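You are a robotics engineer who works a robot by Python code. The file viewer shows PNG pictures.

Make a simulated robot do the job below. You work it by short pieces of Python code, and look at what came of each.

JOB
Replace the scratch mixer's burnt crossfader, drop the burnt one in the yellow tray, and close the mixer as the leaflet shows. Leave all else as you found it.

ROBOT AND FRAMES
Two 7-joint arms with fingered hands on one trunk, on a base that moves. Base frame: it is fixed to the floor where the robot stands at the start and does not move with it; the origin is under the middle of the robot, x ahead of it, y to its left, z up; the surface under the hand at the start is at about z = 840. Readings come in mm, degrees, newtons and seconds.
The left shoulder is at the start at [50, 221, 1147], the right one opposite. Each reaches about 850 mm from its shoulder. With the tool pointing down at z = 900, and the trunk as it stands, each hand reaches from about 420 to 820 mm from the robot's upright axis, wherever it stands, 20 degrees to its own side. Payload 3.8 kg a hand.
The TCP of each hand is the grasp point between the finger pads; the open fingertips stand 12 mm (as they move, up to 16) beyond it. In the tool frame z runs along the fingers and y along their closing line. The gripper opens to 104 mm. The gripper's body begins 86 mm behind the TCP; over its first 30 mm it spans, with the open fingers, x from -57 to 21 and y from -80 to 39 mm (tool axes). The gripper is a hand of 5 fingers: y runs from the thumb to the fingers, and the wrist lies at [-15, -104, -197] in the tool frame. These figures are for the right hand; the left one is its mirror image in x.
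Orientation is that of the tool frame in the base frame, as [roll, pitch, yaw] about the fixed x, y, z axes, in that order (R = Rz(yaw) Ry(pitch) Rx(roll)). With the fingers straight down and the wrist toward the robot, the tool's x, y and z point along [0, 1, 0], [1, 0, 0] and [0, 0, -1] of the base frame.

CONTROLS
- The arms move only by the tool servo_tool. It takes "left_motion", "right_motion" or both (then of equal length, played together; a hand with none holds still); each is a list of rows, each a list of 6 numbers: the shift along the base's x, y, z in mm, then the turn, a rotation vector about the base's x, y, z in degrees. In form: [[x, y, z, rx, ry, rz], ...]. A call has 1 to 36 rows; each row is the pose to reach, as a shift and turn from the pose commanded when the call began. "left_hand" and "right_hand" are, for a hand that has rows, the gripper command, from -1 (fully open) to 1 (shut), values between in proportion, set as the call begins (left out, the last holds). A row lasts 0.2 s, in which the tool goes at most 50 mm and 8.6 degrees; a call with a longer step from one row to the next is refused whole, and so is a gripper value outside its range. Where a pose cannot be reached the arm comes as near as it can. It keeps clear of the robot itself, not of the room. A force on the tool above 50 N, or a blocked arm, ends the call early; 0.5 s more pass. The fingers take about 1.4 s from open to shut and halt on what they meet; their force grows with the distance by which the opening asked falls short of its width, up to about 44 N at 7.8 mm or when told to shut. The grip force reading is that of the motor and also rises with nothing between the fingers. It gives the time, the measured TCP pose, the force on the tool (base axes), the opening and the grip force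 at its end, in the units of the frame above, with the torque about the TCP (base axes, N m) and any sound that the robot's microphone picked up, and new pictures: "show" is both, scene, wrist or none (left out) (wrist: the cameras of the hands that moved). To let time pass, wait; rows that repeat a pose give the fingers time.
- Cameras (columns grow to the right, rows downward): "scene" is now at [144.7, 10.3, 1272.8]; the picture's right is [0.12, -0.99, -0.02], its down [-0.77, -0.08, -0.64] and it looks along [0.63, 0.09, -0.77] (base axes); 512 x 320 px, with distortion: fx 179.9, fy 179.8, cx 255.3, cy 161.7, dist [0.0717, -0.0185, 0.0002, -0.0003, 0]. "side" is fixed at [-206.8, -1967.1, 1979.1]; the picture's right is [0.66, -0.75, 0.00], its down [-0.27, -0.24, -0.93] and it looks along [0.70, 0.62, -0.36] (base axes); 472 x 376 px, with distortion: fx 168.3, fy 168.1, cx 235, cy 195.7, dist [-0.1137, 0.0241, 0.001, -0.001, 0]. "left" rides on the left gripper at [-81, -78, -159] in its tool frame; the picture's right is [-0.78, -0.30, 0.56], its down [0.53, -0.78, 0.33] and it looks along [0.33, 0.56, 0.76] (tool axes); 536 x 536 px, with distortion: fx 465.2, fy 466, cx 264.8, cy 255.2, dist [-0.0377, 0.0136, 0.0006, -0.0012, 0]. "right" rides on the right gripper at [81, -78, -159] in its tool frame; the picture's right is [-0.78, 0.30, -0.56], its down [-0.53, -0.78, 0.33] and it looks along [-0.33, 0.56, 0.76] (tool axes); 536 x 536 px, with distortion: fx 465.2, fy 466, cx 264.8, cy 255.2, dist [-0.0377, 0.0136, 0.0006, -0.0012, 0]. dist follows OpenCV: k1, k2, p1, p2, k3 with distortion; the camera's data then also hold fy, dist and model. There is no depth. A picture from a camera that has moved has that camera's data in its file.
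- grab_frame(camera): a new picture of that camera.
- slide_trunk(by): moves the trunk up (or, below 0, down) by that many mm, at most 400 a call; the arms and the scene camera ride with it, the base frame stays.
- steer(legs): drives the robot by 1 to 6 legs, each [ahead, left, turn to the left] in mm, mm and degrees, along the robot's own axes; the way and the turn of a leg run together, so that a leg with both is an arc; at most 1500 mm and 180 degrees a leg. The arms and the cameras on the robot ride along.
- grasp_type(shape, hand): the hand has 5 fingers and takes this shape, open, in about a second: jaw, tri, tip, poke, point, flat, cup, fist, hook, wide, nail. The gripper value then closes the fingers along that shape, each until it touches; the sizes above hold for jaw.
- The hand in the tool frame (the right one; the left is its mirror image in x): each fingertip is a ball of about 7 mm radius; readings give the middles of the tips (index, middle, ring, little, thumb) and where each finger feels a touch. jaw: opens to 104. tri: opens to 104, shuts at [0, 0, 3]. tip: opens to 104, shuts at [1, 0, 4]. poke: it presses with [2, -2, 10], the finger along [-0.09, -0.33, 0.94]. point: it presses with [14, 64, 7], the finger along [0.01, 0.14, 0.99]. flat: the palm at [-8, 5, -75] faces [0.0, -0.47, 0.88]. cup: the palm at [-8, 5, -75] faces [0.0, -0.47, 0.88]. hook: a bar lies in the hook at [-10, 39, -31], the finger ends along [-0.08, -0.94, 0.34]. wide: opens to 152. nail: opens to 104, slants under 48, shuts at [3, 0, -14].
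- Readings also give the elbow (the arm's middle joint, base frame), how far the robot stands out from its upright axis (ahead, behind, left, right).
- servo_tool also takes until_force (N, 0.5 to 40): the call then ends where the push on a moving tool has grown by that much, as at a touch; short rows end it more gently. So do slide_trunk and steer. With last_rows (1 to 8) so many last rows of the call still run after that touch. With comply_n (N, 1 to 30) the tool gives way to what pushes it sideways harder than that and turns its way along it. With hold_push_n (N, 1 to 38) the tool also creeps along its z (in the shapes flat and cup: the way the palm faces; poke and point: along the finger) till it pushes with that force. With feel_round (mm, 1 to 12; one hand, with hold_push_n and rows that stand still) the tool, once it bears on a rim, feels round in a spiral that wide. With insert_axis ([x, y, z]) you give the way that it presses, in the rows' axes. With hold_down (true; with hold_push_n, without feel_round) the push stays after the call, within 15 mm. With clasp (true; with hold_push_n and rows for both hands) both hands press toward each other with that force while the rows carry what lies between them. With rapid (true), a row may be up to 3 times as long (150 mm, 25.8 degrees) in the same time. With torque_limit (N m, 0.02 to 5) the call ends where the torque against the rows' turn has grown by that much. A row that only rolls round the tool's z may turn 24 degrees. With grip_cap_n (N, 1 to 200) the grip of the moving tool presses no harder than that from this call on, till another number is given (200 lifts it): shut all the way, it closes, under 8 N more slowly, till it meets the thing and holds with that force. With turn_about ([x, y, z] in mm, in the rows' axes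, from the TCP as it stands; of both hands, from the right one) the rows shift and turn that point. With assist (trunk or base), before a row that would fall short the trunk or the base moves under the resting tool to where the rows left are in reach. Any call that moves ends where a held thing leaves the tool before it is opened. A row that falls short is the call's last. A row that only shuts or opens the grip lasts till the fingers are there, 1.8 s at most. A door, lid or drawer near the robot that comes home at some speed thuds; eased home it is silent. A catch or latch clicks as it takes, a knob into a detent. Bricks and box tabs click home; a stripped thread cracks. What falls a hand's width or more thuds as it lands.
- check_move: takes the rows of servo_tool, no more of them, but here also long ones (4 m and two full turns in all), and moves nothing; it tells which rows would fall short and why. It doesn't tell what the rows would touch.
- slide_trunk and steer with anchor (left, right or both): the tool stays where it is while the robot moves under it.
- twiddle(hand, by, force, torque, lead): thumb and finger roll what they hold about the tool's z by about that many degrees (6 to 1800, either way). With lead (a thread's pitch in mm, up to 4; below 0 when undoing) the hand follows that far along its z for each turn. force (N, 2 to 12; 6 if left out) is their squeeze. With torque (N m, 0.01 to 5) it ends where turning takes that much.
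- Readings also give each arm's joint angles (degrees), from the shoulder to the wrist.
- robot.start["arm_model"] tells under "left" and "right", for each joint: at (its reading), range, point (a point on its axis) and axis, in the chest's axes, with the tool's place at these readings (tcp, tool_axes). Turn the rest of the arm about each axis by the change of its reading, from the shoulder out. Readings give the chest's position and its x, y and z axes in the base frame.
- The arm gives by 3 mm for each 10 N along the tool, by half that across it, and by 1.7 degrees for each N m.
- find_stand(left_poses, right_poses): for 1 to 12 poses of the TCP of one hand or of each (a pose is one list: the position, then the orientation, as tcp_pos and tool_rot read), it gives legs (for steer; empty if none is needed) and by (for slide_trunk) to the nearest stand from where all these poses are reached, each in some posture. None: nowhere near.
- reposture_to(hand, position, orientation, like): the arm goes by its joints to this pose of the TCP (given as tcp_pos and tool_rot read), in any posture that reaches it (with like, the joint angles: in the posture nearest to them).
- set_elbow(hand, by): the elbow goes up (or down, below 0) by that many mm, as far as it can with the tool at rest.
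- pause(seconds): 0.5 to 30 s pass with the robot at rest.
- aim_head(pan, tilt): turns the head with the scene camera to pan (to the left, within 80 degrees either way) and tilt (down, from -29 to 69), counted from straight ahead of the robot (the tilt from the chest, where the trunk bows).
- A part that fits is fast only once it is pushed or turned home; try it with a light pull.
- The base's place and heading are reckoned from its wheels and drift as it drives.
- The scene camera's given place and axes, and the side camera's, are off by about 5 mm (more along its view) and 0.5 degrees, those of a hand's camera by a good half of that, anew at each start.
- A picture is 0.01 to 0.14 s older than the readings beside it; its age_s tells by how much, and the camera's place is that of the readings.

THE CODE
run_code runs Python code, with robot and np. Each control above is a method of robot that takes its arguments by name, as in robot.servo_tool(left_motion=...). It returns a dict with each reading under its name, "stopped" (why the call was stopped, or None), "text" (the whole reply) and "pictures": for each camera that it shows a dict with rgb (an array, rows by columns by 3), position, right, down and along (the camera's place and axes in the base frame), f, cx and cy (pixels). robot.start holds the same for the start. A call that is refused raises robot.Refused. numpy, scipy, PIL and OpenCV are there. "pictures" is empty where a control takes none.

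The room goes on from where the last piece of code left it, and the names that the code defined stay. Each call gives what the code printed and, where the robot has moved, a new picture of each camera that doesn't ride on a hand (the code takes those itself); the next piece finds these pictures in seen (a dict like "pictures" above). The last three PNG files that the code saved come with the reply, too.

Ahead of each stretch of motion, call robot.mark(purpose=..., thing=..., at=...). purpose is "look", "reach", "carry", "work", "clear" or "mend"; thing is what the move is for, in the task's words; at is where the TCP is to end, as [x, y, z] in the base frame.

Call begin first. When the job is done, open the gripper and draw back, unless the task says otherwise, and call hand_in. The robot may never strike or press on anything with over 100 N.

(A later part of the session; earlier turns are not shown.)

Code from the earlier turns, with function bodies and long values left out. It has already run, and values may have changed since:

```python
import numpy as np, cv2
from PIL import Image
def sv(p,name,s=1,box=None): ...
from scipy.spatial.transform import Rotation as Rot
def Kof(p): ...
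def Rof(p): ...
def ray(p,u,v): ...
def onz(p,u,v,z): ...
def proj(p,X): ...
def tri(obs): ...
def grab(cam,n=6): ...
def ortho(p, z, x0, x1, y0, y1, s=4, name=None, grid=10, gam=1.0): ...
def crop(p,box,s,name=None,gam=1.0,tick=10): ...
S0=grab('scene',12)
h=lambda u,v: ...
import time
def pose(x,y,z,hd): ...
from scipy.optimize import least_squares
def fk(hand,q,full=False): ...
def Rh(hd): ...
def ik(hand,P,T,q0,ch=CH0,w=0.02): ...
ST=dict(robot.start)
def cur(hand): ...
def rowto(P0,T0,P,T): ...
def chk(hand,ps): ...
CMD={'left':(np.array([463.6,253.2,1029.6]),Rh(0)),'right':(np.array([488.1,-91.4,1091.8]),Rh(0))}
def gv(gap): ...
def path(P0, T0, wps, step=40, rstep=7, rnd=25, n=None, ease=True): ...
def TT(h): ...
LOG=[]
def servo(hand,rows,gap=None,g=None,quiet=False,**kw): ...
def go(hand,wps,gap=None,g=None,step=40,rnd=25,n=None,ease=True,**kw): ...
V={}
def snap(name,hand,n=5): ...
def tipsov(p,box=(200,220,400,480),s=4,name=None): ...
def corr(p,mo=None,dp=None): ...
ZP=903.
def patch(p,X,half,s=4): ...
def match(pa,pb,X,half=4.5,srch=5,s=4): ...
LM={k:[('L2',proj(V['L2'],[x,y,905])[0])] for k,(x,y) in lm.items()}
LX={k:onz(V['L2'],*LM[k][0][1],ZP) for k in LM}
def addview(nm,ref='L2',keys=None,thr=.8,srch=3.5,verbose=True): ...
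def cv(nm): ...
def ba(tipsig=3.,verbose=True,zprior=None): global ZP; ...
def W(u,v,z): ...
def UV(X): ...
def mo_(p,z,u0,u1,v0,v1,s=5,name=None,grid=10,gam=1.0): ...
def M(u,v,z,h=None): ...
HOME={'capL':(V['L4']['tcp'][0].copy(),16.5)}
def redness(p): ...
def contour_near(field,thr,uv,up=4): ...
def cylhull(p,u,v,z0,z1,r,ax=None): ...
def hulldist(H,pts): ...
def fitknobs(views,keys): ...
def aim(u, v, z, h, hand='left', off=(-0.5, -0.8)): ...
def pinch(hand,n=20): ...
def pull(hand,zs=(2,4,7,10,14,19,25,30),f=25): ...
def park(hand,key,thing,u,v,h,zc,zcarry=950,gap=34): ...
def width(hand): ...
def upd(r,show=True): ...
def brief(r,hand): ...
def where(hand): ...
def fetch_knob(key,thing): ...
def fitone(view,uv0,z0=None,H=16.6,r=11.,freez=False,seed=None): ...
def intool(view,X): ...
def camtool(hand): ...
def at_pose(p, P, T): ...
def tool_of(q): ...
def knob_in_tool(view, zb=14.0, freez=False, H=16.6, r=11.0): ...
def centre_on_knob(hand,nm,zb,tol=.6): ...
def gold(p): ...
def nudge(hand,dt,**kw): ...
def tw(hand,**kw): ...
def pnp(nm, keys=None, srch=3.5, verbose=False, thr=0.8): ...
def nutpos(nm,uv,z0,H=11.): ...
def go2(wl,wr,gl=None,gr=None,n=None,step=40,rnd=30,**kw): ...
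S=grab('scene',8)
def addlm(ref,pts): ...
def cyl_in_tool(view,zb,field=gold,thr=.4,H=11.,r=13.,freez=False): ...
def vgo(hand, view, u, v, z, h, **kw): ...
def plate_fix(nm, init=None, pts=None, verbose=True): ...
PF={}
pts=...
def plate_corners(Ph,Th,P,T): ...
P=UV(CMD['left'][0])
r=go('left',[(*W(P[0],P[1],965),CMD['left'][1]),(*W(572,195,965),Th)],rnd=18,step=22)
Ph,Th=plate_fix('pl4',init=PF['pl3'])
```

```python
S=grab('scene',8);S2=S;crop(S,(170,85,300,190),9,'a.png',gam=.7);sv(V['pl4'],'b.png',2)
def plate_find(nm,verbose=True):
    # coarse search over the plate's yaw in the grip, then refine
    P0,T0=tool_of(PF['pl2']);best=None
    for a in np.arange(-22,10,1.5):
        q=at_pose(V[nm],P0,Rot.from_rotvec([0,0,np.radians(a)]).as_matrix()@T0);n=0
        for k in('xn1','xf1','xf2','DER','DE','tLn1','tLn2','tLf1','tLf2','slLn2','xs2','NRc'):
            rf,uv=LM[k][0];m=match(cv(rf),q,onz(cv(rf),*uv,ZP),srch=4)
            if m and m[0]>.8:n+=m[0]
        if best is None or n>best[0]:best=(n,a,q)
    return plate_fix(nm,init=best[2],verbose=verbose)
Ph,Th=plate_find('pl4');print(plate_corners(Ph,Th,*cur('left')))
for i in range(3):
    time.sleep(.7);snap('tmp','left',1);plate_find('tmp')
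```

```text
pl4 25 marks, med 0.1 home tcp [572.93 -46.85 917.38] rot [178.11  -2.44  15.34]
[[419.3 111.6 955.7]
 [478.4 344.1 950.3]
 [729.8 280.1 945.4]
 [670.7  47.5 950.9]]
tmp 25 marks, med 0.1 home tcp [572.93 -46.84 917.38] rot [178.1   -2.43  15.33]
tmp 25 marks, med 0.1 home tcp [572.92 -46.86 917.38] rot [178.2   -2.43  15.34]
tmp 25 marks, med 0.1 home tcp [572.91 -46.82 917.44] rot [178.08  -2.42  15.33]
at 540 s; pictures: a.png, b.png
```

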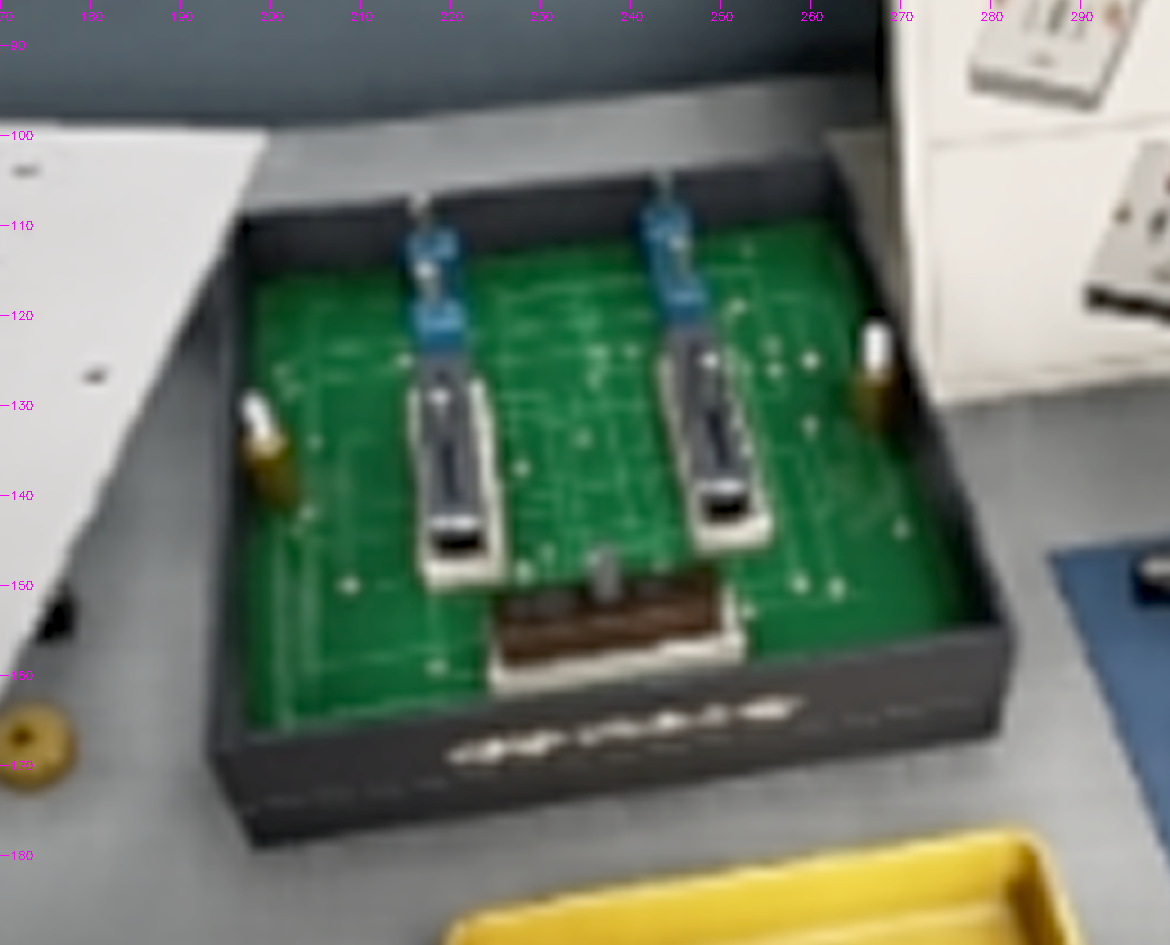

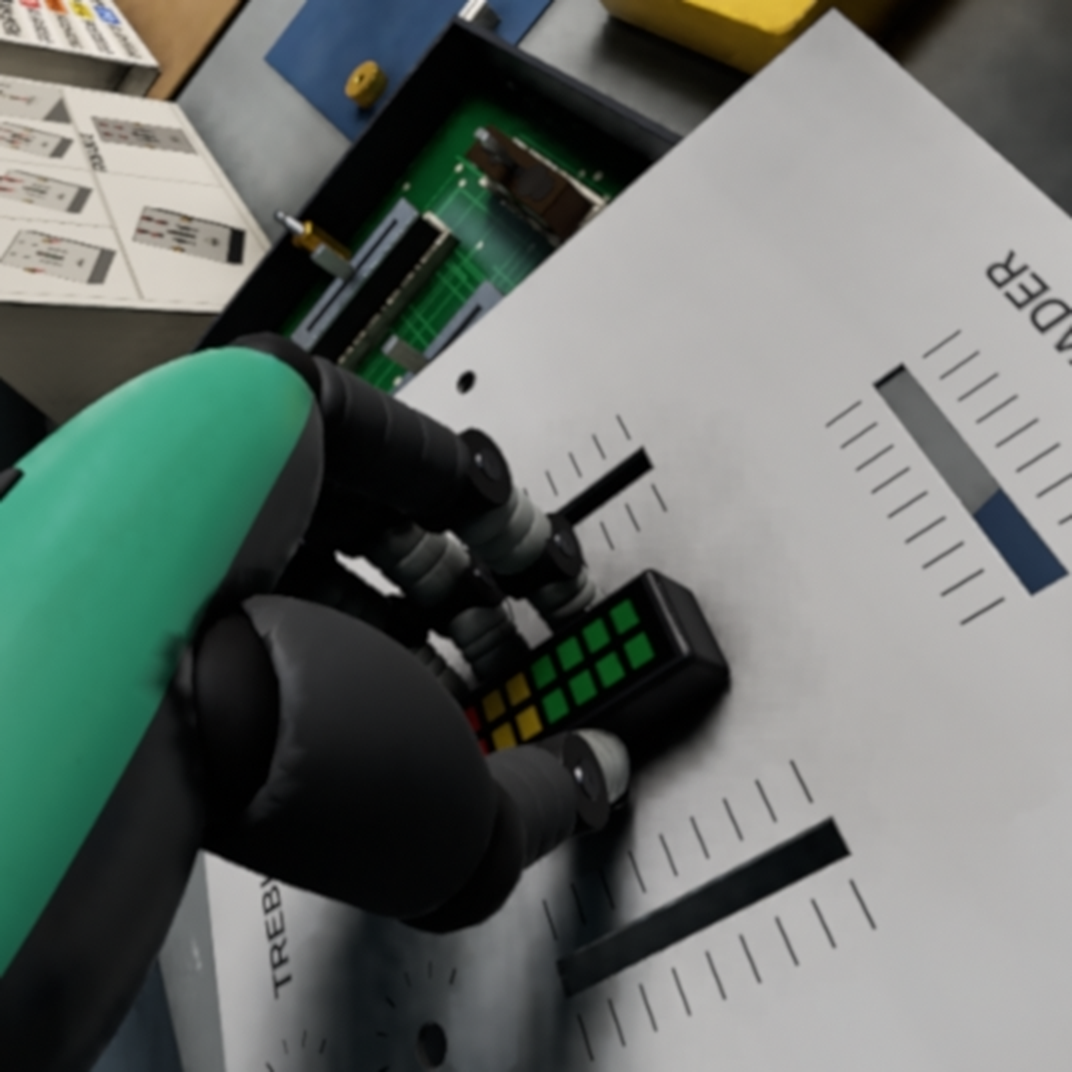

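```python
robot.mark(purpose='reach',thing='burnt crossfader',at=list(M(486.3,-44.6,895)))
upd(robot.grasp_type(shape='tri',hand='right'),False)
r=go('right',[M(486.8,-44.6,965,16.7),M(486.8,-44.6,935,16.7)],gap=34,step=30);print(ST['right_fingertips'],ST['right_joint angles'])
time.sleep(.5)
snap('x0','right',5);sv(V['x0'],'a.png',2)
snap('pl5','left',2);plate_fix('pl5',init=PF['pl4']);sv(V['pl5'],'b.png',2)
```

```text
r t 543.3 uvz [486.6 -43.  934.1] rot [-179.9, -0.3, 106.5] F [0.6, -0.6, -0.9] M [-0.01, 0.01, 0.01] gap 34.4 gf 0.1 touch []
[[8.6, 23.7, 4.0], [-8.3, 24.9, 3.9], [-25.0, -6.9, -55.0], [-37.2, -7.8, -61.9], [-0.2, -24.7, 2.6]] [105.6, 15.9, -98.7, 104.2, -121.4, 71.7, -100.3]
pl5 17 marks, med 0.18 home tcp [574.57 -46.31 913.17] rot [178.4    6.87  11.72]
at 543 s; pictures: scene, side, a.png, b.png
```

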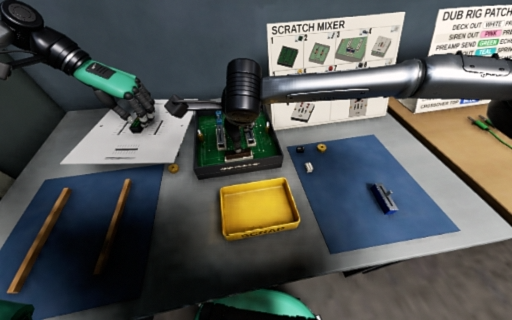

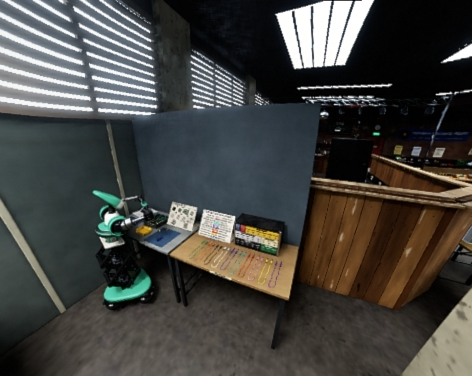

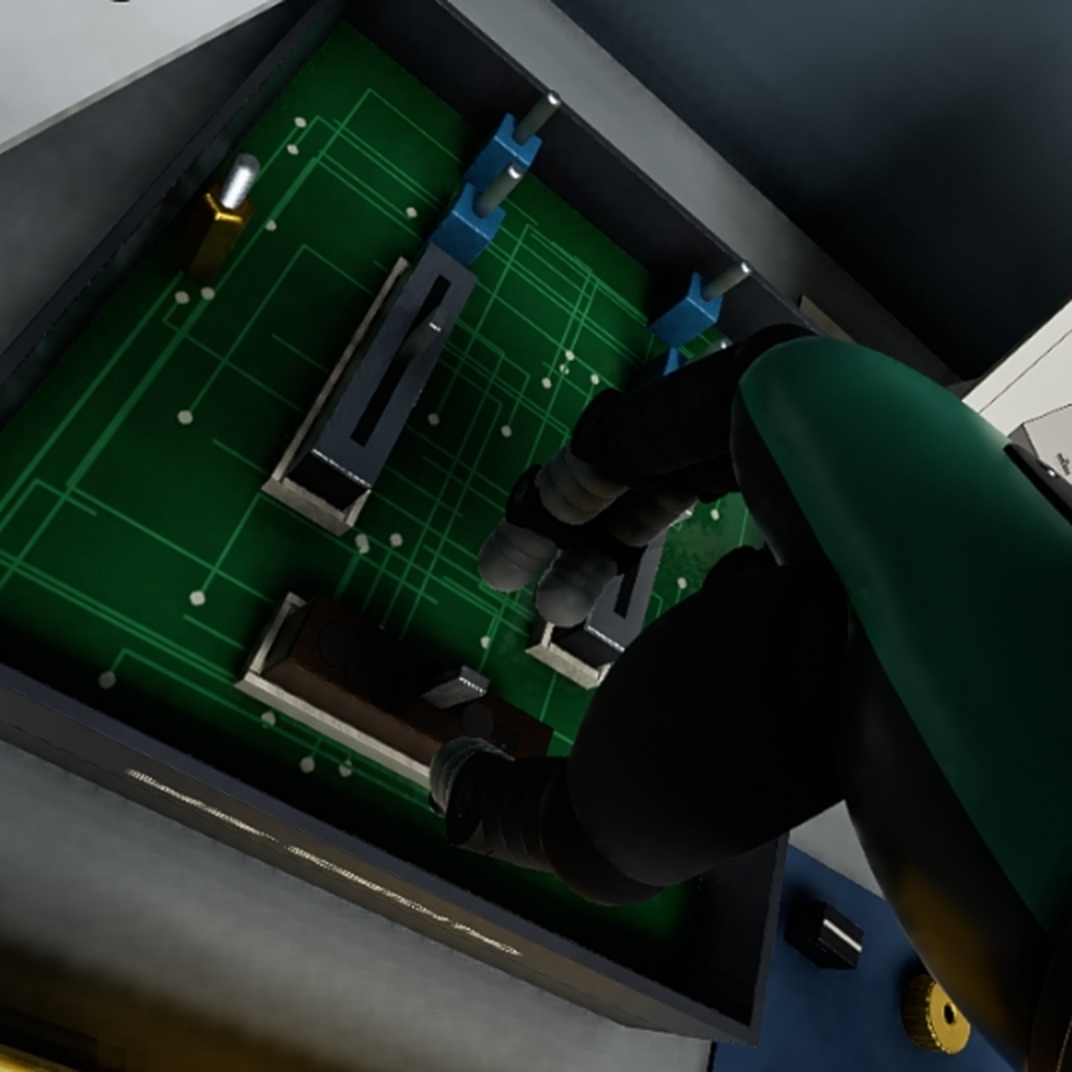

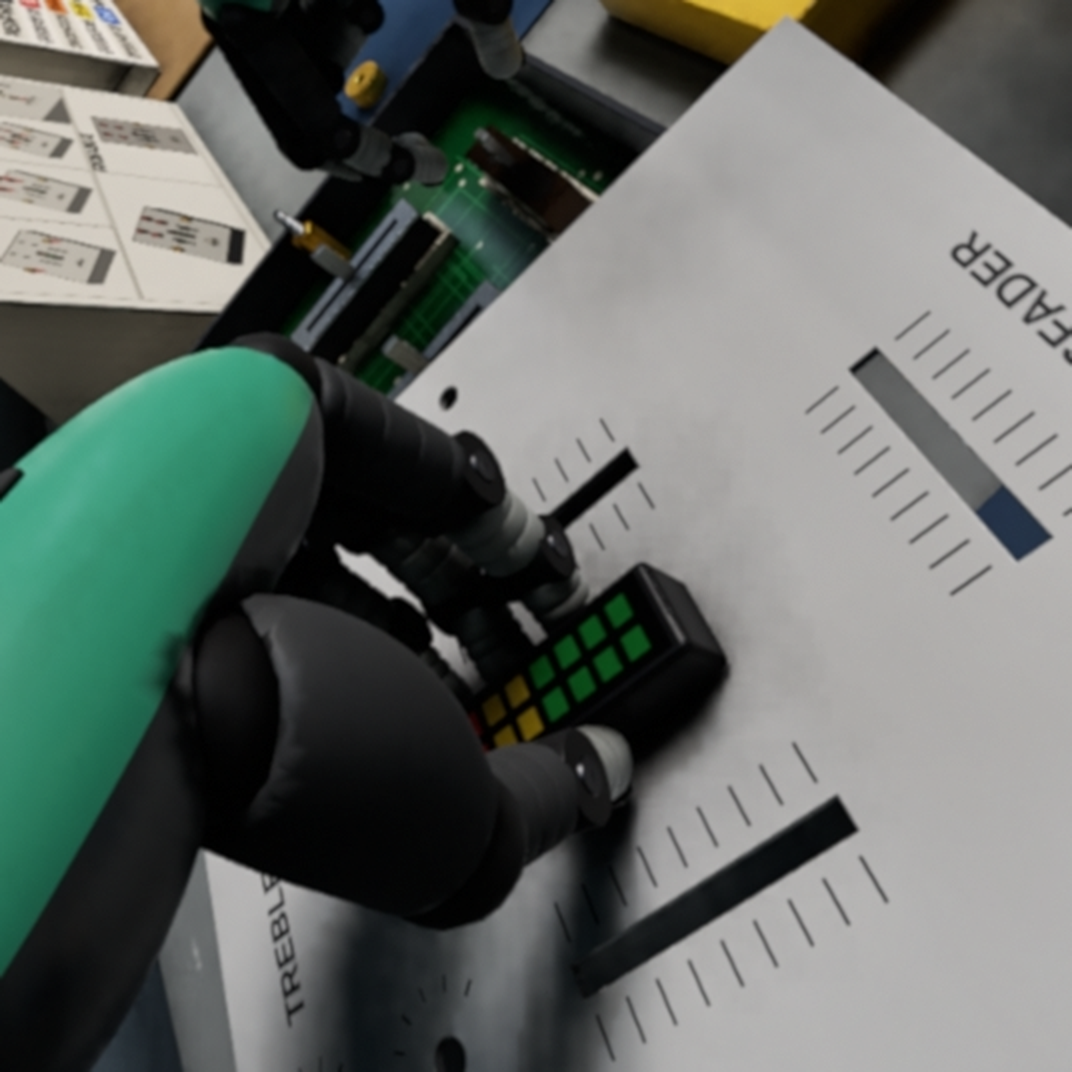

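```python
for l in LOG[-4:]:
    print([x for x in l[-1].split('\n') if x.startswith(('clock','left_tcp','left_tool','left_finger','left_touch','left_wrist','left_ft'))])
Ph,Th=plate_fix('pl5',init=PF['pl5']);print(plate_corners(Ph,Th,*cur('left')))
S=grab('scene',8);S3=S
ortho(S,855,120,460,280,620,3,'a.png',20)
for nm,uv in(('A far',(128,181.5)),('A near',(97.5,274)),('B far',(67.5,190)),('B near',(14,291))):
    print(nm,UV(onz(S,*uv,856)).round())
crop(S,(0,160,180,320),6,'b.png',gam=.7)
```

```text
['clock: 532.9', 'left_tcp_pos: [564.3, 119.7, 915.1]', 'left_tool_rot: [179.7, -0.1, 16.6]', 'left_wrist_force: [3.0, -0.7, 0.2]', 'left_ft_torque: [-0.04, -0.02, 0.04]', 'left_finger_gap: 12.9', 'left_finger_force: 31.6', 'left_fingertips: [[-11.5, 14.0, 3.6], [10.8, 15.0, 4.9], [26.2, 15.1, -0.5], [43.2, 11.1, -11.9], [-1.4, -15.6, 2.1]]', 'left_touch: [[-11.0, 10.4, 3.9], [10.9, 9.4, 4.3], [27.2, 9.7, -0.2], -, [-1.5, -12.2, 2.1]]']
['clock: 535.2', 'left_tcp_pos: [561.4, 120.3, 937.7]', 'left_tool_rot: [179.8, 0.0, 16.7]', 'left_wrist_force: [-0.8, -0.7, -4.2]', 'left_ft_torque: [-0.02, -0.04, 0.06]', 'left_finger_gap: 11.6', 'left_finger_force: 32.2', 'left_fingertips: [[-4.2, 16.1, 4.8], [11.0, 12.8, 3.9], [27.4, 9.3, -0.6], [43.5, 10.0, -11.7], [-5.9, -14.6, 1.7]]', 'left_touch: [[-5.3, 11.7, 5.4], [9.6, 7.7, 3.4], [26.4, 4.7, -1.9], -, [-5.2, -11.5, 1.5]]']
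['clock: 539.5', 'left_tcp_pos: [494.3, 348.9, 965.7]', 'left_tool_rot: [176.8, -1.4, 1.1]', 'left_wrist_force: [-0.3, -0.3, -4.7]', 'left_ft_torque: [0.0, 0.01, -0.02]', 'left_finger_gap: 12.0', 'left_finger_force: 32.0', 'left_fingertips: [[-10.5, 12.6, 4.0], [11.0, 12.8, 3.9], [28.1, 12.5, 0.7], [43.5, 10.0, -11.7], [-1.4, -17.9, 2.4]]', 'left_touch: [[-9.4, 9.2, 3.7], [11.2, 8.8, 4.5], [28.4, 7.7, 0.7], -, [0.6, -13.1, 3.2]]']
['clock: 543.3', 'left_tcp_pos: [494.3, 349.0, 965.7]', 'left_tool_rot: [176.8, -1.4, 1.1]', 'left_wrist_force: [-0.4, 0.8, -4.9]', 'left_ft_torque: [0.01, 0.02, 0.03]', 'left_finger_gap: 11.9', 'left_finger_force: 32.0', 'left_fingertips: [[-8.4, 13.8, 4.0], [9.6, 13.4, 4.6], [27.4, 12.1, -0.2], [43.5, 10.0, -11.7], [-1.5, -17.1, 2.7]]', 'left_touch: [[-8.2, 10.6, 4.6], [9.5, 7.8, 4.6], [27.5, 6.9, 0.3], -, [-1.2, -12.9, 3.0]]']
pl5 15 marks, med 0.13 home tcp [574.71 -46.51 912.15] rot [177.74   7.08  11.58]
[[426.1 100.8 940.4]
 [470.  336.6 933.5]
 [722.6 290.7 971.2]
 [678.7  54.9 978.2]]
A far [472. 266. 856.]
A near [258. 263. 856.]
B far [473. 407. 856.]
B near [258. 402. 856.]
at 543 s; pictures: a.png, b.png
```

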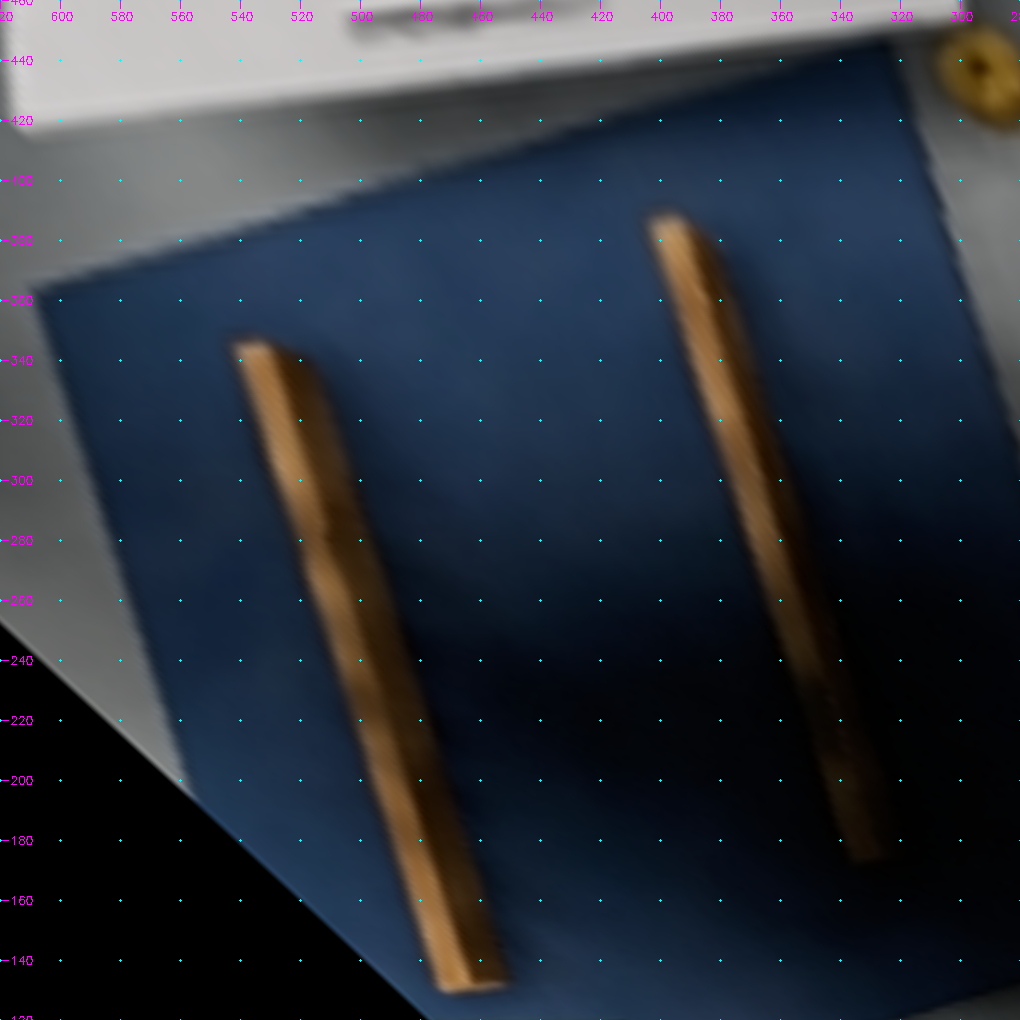

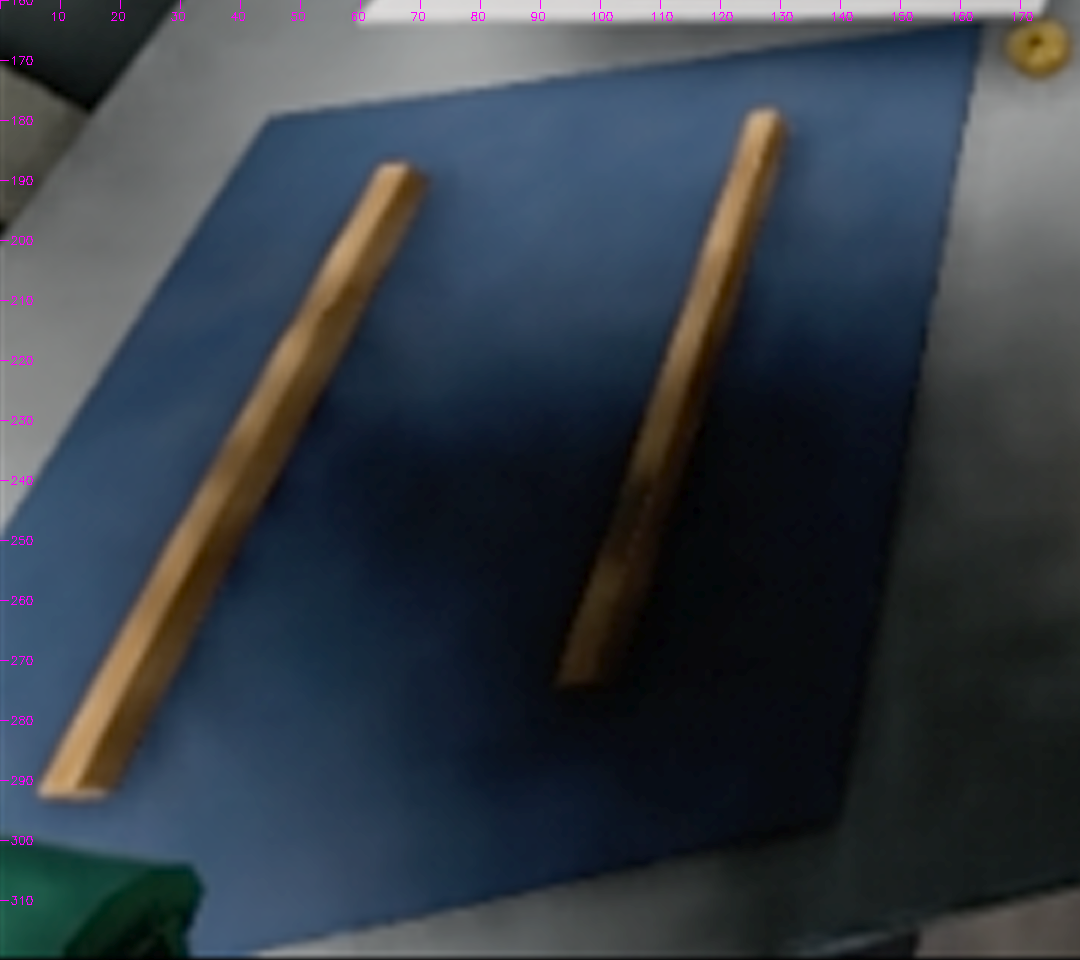

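```python
pts=[((444.5,-165),(788,17)),((483,-70.5),(876,347)),((489.5,-70.5),(850,369)),((483,-18.8),(1053,537)),((489.5,-18.8),(1017,561)),((537.3,-2.7),(837,795)),((537.3,3.9),(858,828)),((601,3.9),(587,996)),((537.5,-92.6),(628,448)),((574.3,-149),(448,397))]
Ph,Th=plate_fix('pl5',init=PF['pl4'],pts=pts);print(plate_corners(Ph,Th,*cur('left')))
mo_(PF['pl5'],ZP,430,720,-180,90,3,'a.png')
```

```text
pl5 25 marks, med 0.11 home tcp [572.59 -46.66 917.54] rot [178.28  -3.11  11.49]
[[425.3 101.4 957.3]
 [468.7 337.4 951.8]
 [723.8 290.2 943.5]
 [680.4  54.3 949. ]]
at 543 s; pictures: a.png
```

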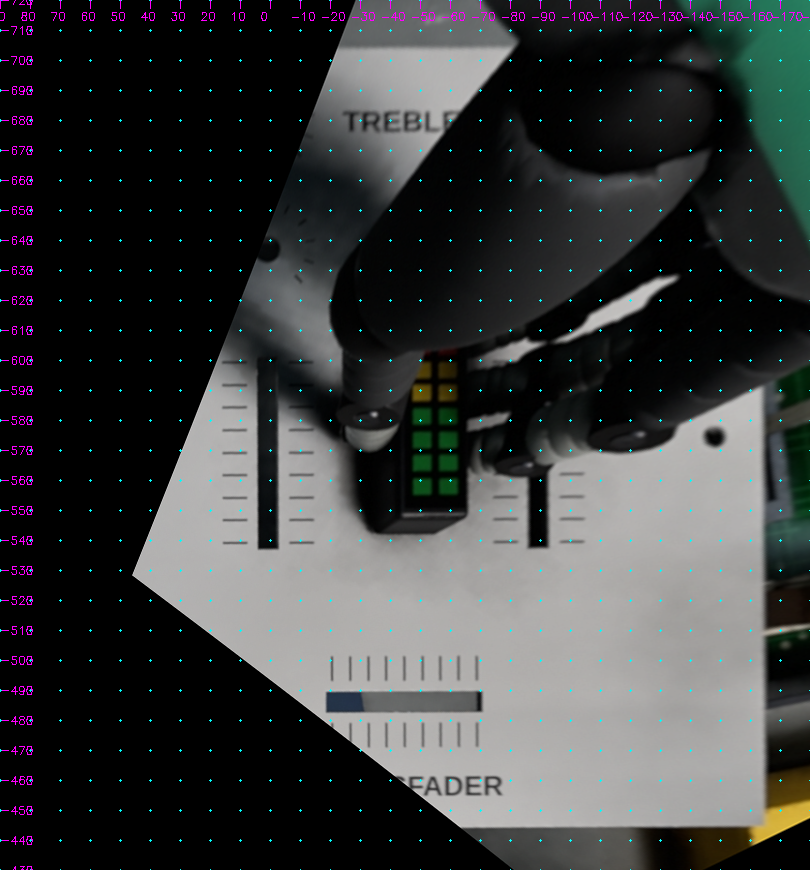

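```python
crop(V['x0'],(100,280,300,420),7,'a.png',gam=.5)
ims=[mo_(cv('x0'),z,440,540,-110,20,5,gam=.5) for z in(896,878)]
Image.fromarray(np.hstack(ims)).save('b.png')
crop(V['pl4'],(190,40,330,150),8,'c.png',gam=.6)
```

```text
at 543 s; pictures: a.png, b.png, c.png
```

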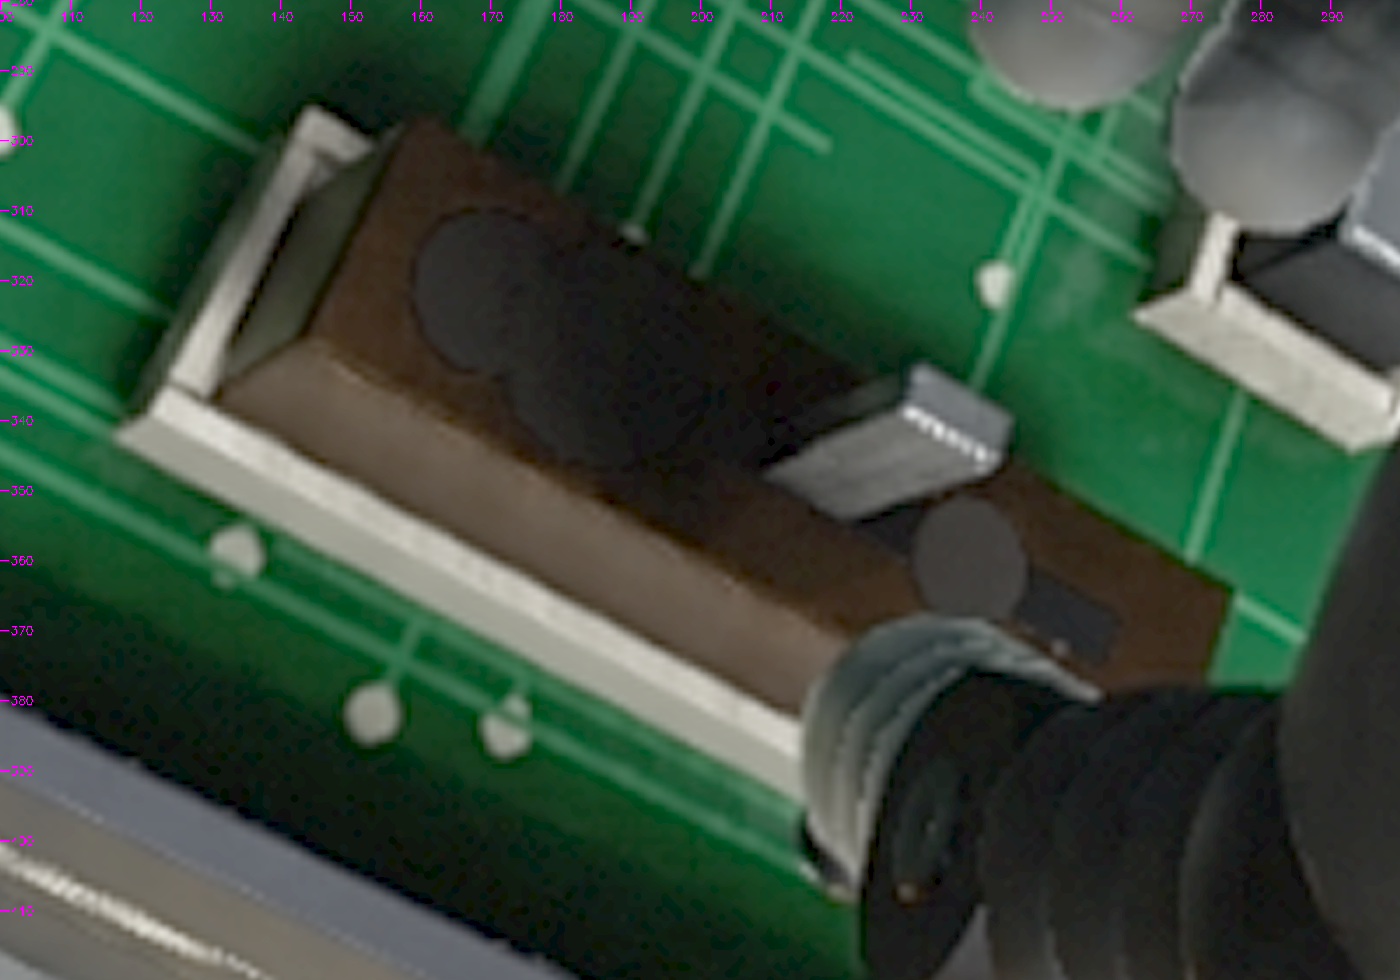

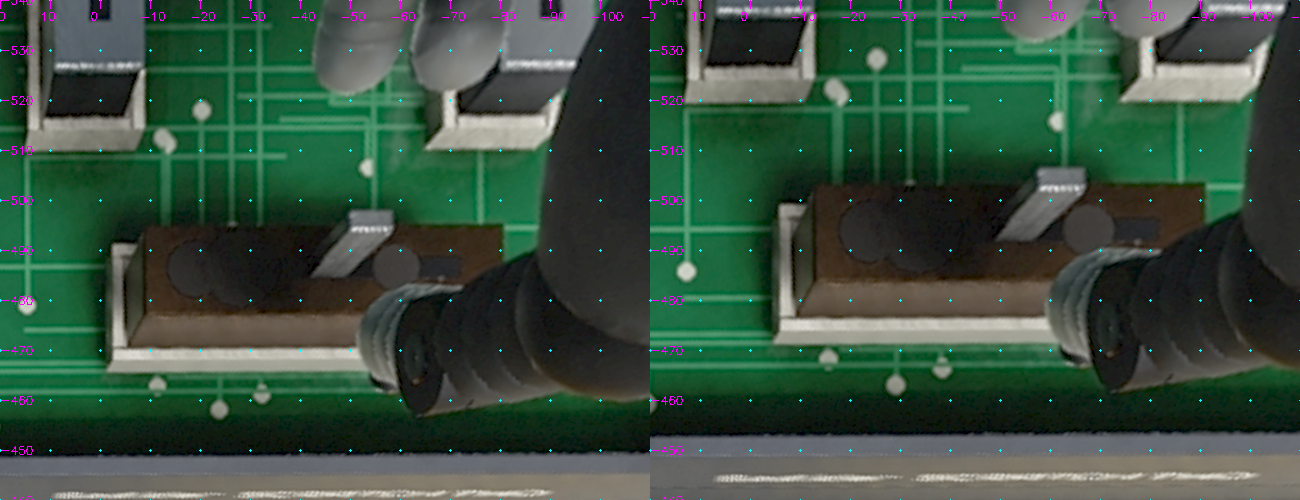

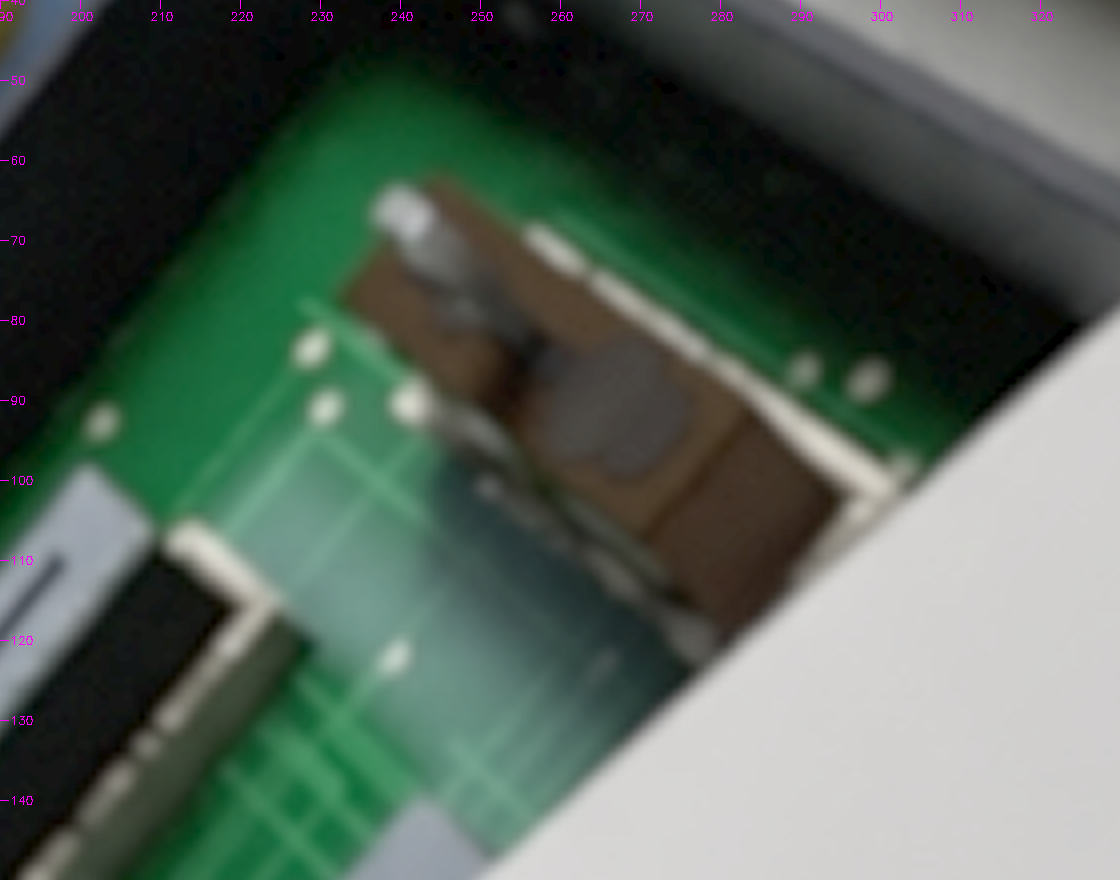

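```python
r=go('right',[M(487.2,-45.2,906,16.7)],gap=28,step=14); assert not r['stopped']
snap('x1','right',4)
r=servo('right',[[0,0,-z,0,0,0] for z in(3,6,9,11,12.5)],until_force=3)
snap('x2','right',4)
Image.fromarray(np.hstack([crop(V[k],(90,220,340,450),3.6,gam=.55) for k in('x1','x2')])).save('a.png')
snap('pl6','left',2);crop(V['pl6'],(130,0,340,170),5,'b.png',gam=.6)
```

```text
r t 544.9 uvz [485.9 -43.9 905.9] rot [-179.9, -0.3, 106.5] F [0.4, -0.7, -0.2] M [0.01, -0.02, 0.02] gap 26.4 gf 0.1 touch []
r t 546.4 uvz [486.5 -44.3 894.5] rot [-179.9, -0.3, 106.5] F [-0.2, -0.2, -0.5] M [0.03, 0.03, 0.0] gap 26.4 gf 0.0 touch []
at 546 s; pictures: scene, side, a.png, b.png
```

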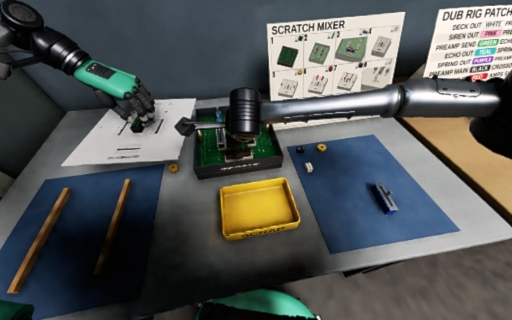

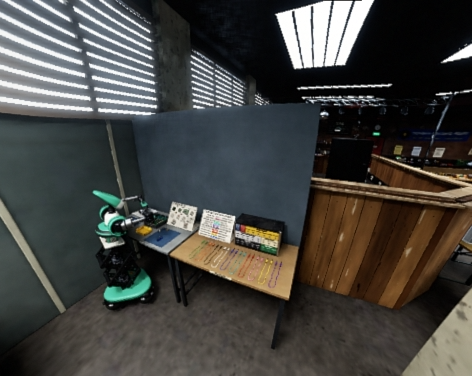

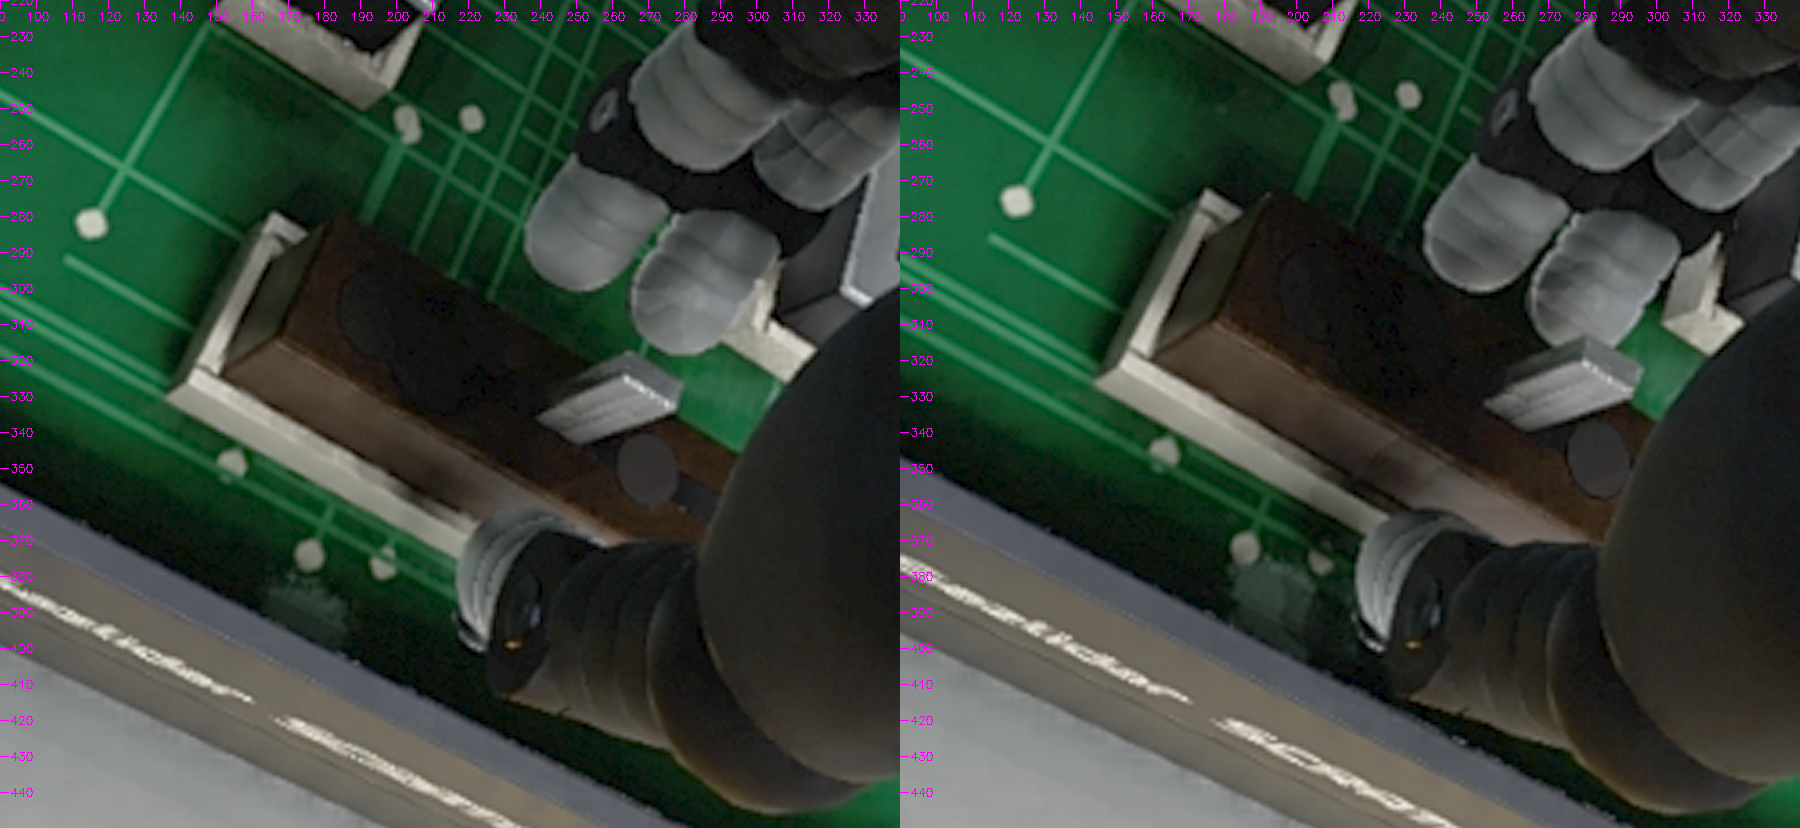

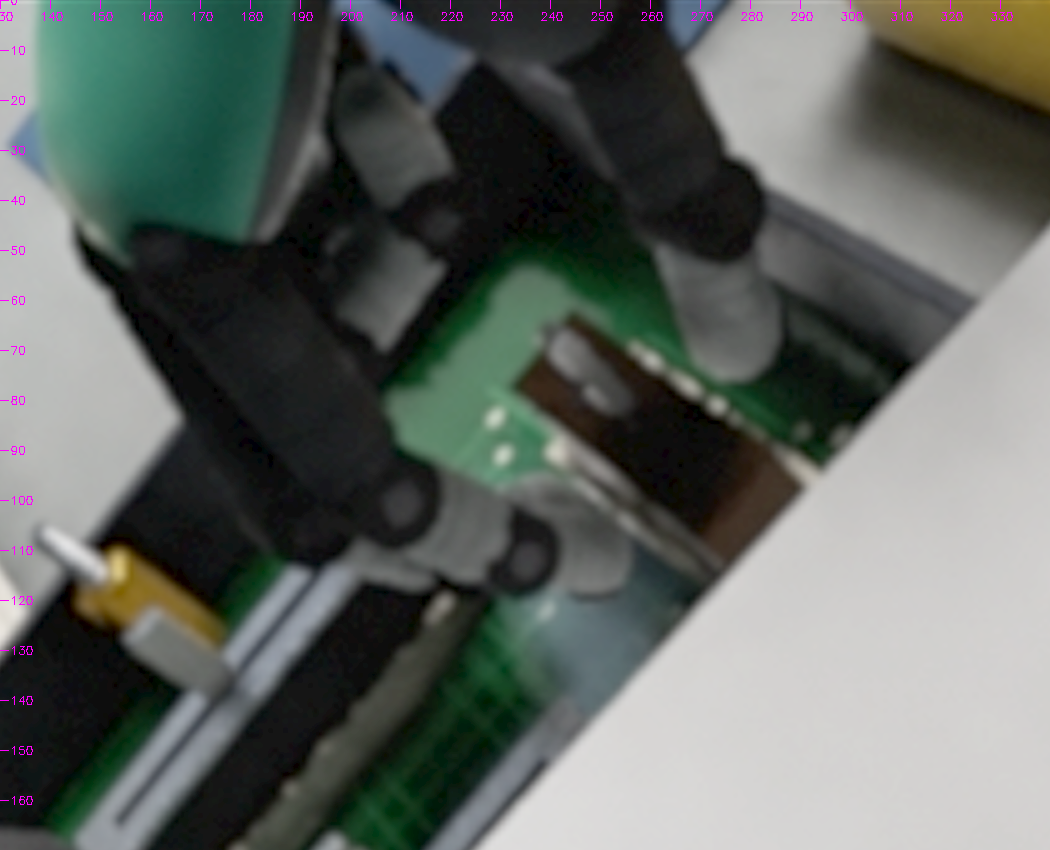

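```python
robot.mark(purpose='work',thing='burnt crossfader',at=list(M(487,-45,935)))
r=pinch('right',24);snap('x3','right',4);HOME['xf']=(CMD['right'][0].copy(),CMD['right'][1].copy())
assert 14<width('right')<25
r=pull('right',(1.5,3,5,7.5,10,13,17,22,27,32),f=30);snap('x4','right',4)
Image.fromarray(np.hstack([crop(V[k],(90,220,340,450),3.6,gam=.55) for k in('x3','x4')])).save('a.png')
S=grab('scene',6)
for nm,uv in(('FL',(220.5,188.5)),('FR',(285.5,178.5)),('NR',(300,221)),('NL',(223.5,235.5))): print(nm,UV(onz(S0,*uv,872)).round())
print('mixer NL,NR by scene',UV(onz(S0,192.3,169,902.3)).round(),UV(onz(S0,283.3,156,902.3)).round())
for hd in(16.7,30,0):
    chk('right',[(*W(487,-45,945),16.7),(*W(345,-72,940),hd),(*W(345,-72,875),hd)])
```

```text
r t 547.9 uvz [486.2 -44.6 894. ] rot [-180.0, -0.3, 106.5] F [0.77, 0.45, 0.46] M [0.04, -0.02, 0.05] gap 10.8 gf 24.1 touch [[8.7, 8.6, 4.1], [-10.9, 9.4, 4.3], [0.4, -9.4, 1.8]]
r t 550.4 uvz [485.9 -45.5 927. ] rot [-180.0, -0.3, 106.5] F [-0.3, 0.7, -0.3] M [0.01, 0.0, 0.0] gap 9.8 gf 24.4 touch [[8.8, 6.7, 3.9], [-10.8, 8.1, 4.3], [0.0, -9.4, 2.8]]
FL [396.  23. 872.]
FR [ 396. -150.  872.]
NR [ 280. -150.  872.]
NL [278.  21. 872.]
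mixer NL,NR by scene [449.  87. 902.] [ 449. -155.  902.]
every row is in reach
right fingertips at the last pose, as now bent (base frame): [[359.0, 41.0, 870.0], [366.0, 23.0, 870.0], [354.0, 3.0, 939.0], [356.0, -7.0, 945.0], [337.0, 24.0, 871.0]]
every row is in reach
right fingertips at the last pose, as now bent (base frame): [[356.0, 43.0, 870.0], [367.0, 26.0, 870.0], [360.0, 5.0, 939.0], [365.0, -5.0, 945.0], [339.0, 21.0, 871.0]]
every row is in reach
right fingertips at the last pose, as now bent (base frame): [[362.0, 39.0, 870.0], [364.0, 19.0, 870.0], [346.0, 4.0, 939.0], [345.0, -7.0, 945.0], [337.0, 29.0, 871.0]]
at 550 s; pictures: scene, side, a.png
```

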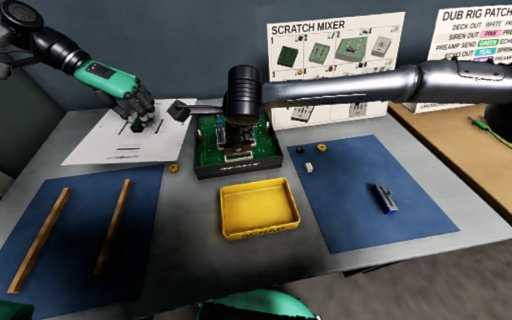

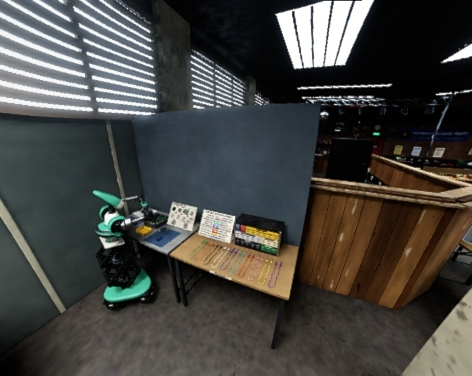

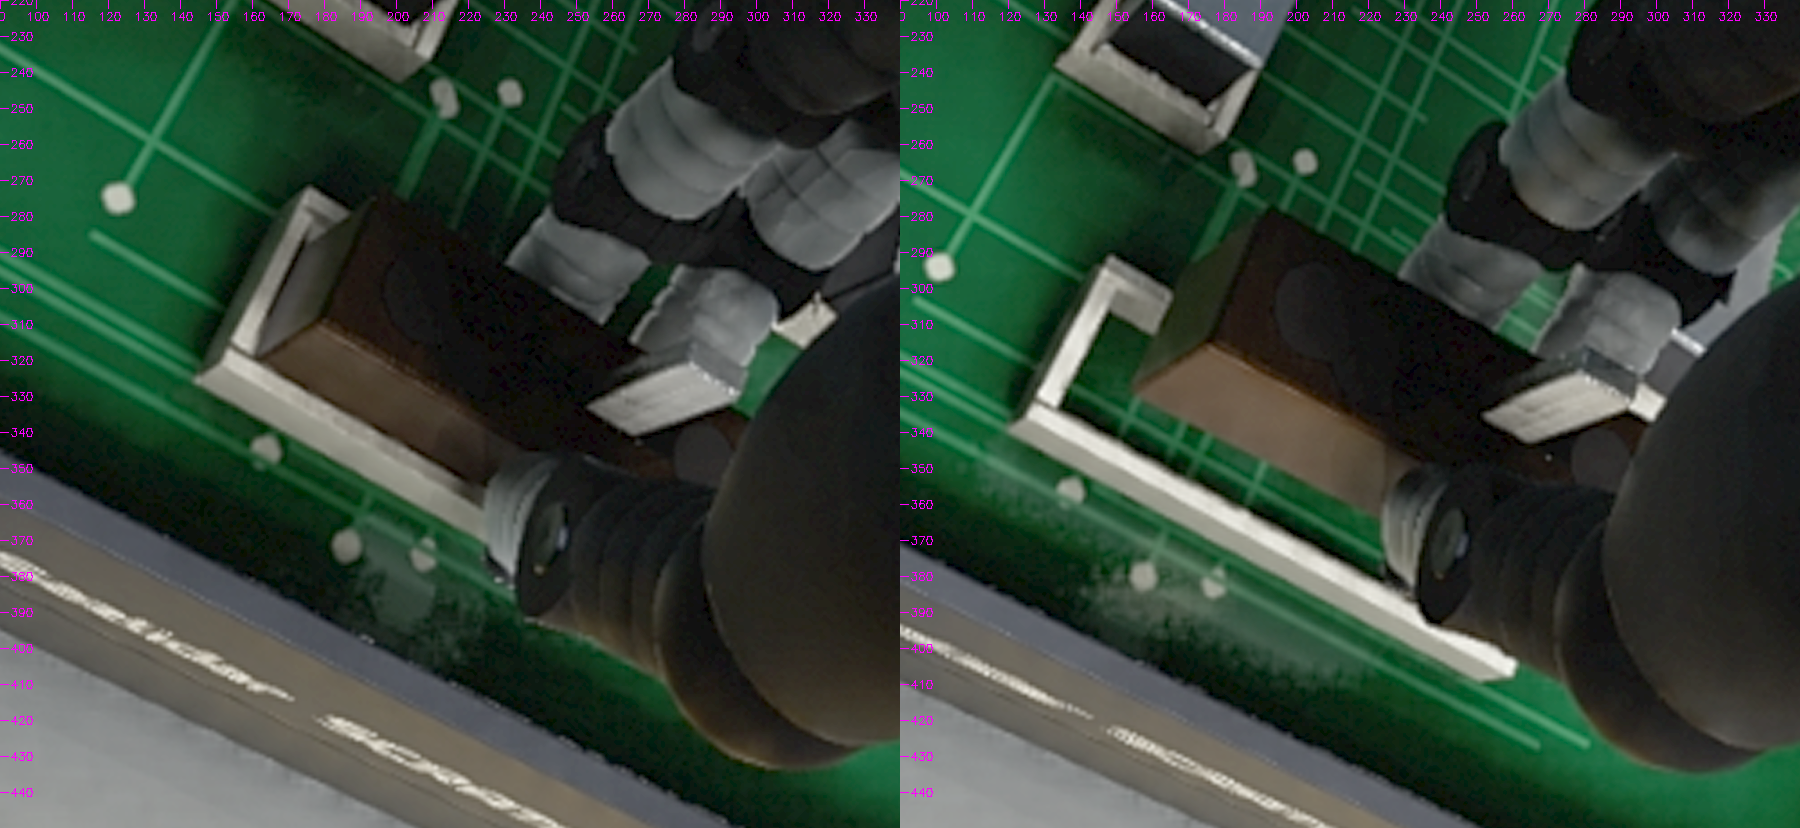

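```python
robot.mark(purpose='carry',thing='burnt crossfader',at=list(M(340,-74,872)))
r=go('right',[M(487,-45,948),M(340,-74,940),M(340,-74,873)],rnd=30,step=32); assert not r['stopped']
snap('t0','right',3);sv(V['t0'],'a.png',2)
```

```text
r t 552.8 uvz [339.3 -73.1 874. ] rot [-179.9, -0.3, 106.5] F [0.1, -0.8, -0.1] M [-0.01, 0.0, 0.0] gap 7.6 gf 24.2 touch [[10.2, 6.1, 4.3], [-7.5, 8.0, 4.8], [-1.5, -11.2, 3.0]]
at 553 s; pictures: scene, side, a.png
```

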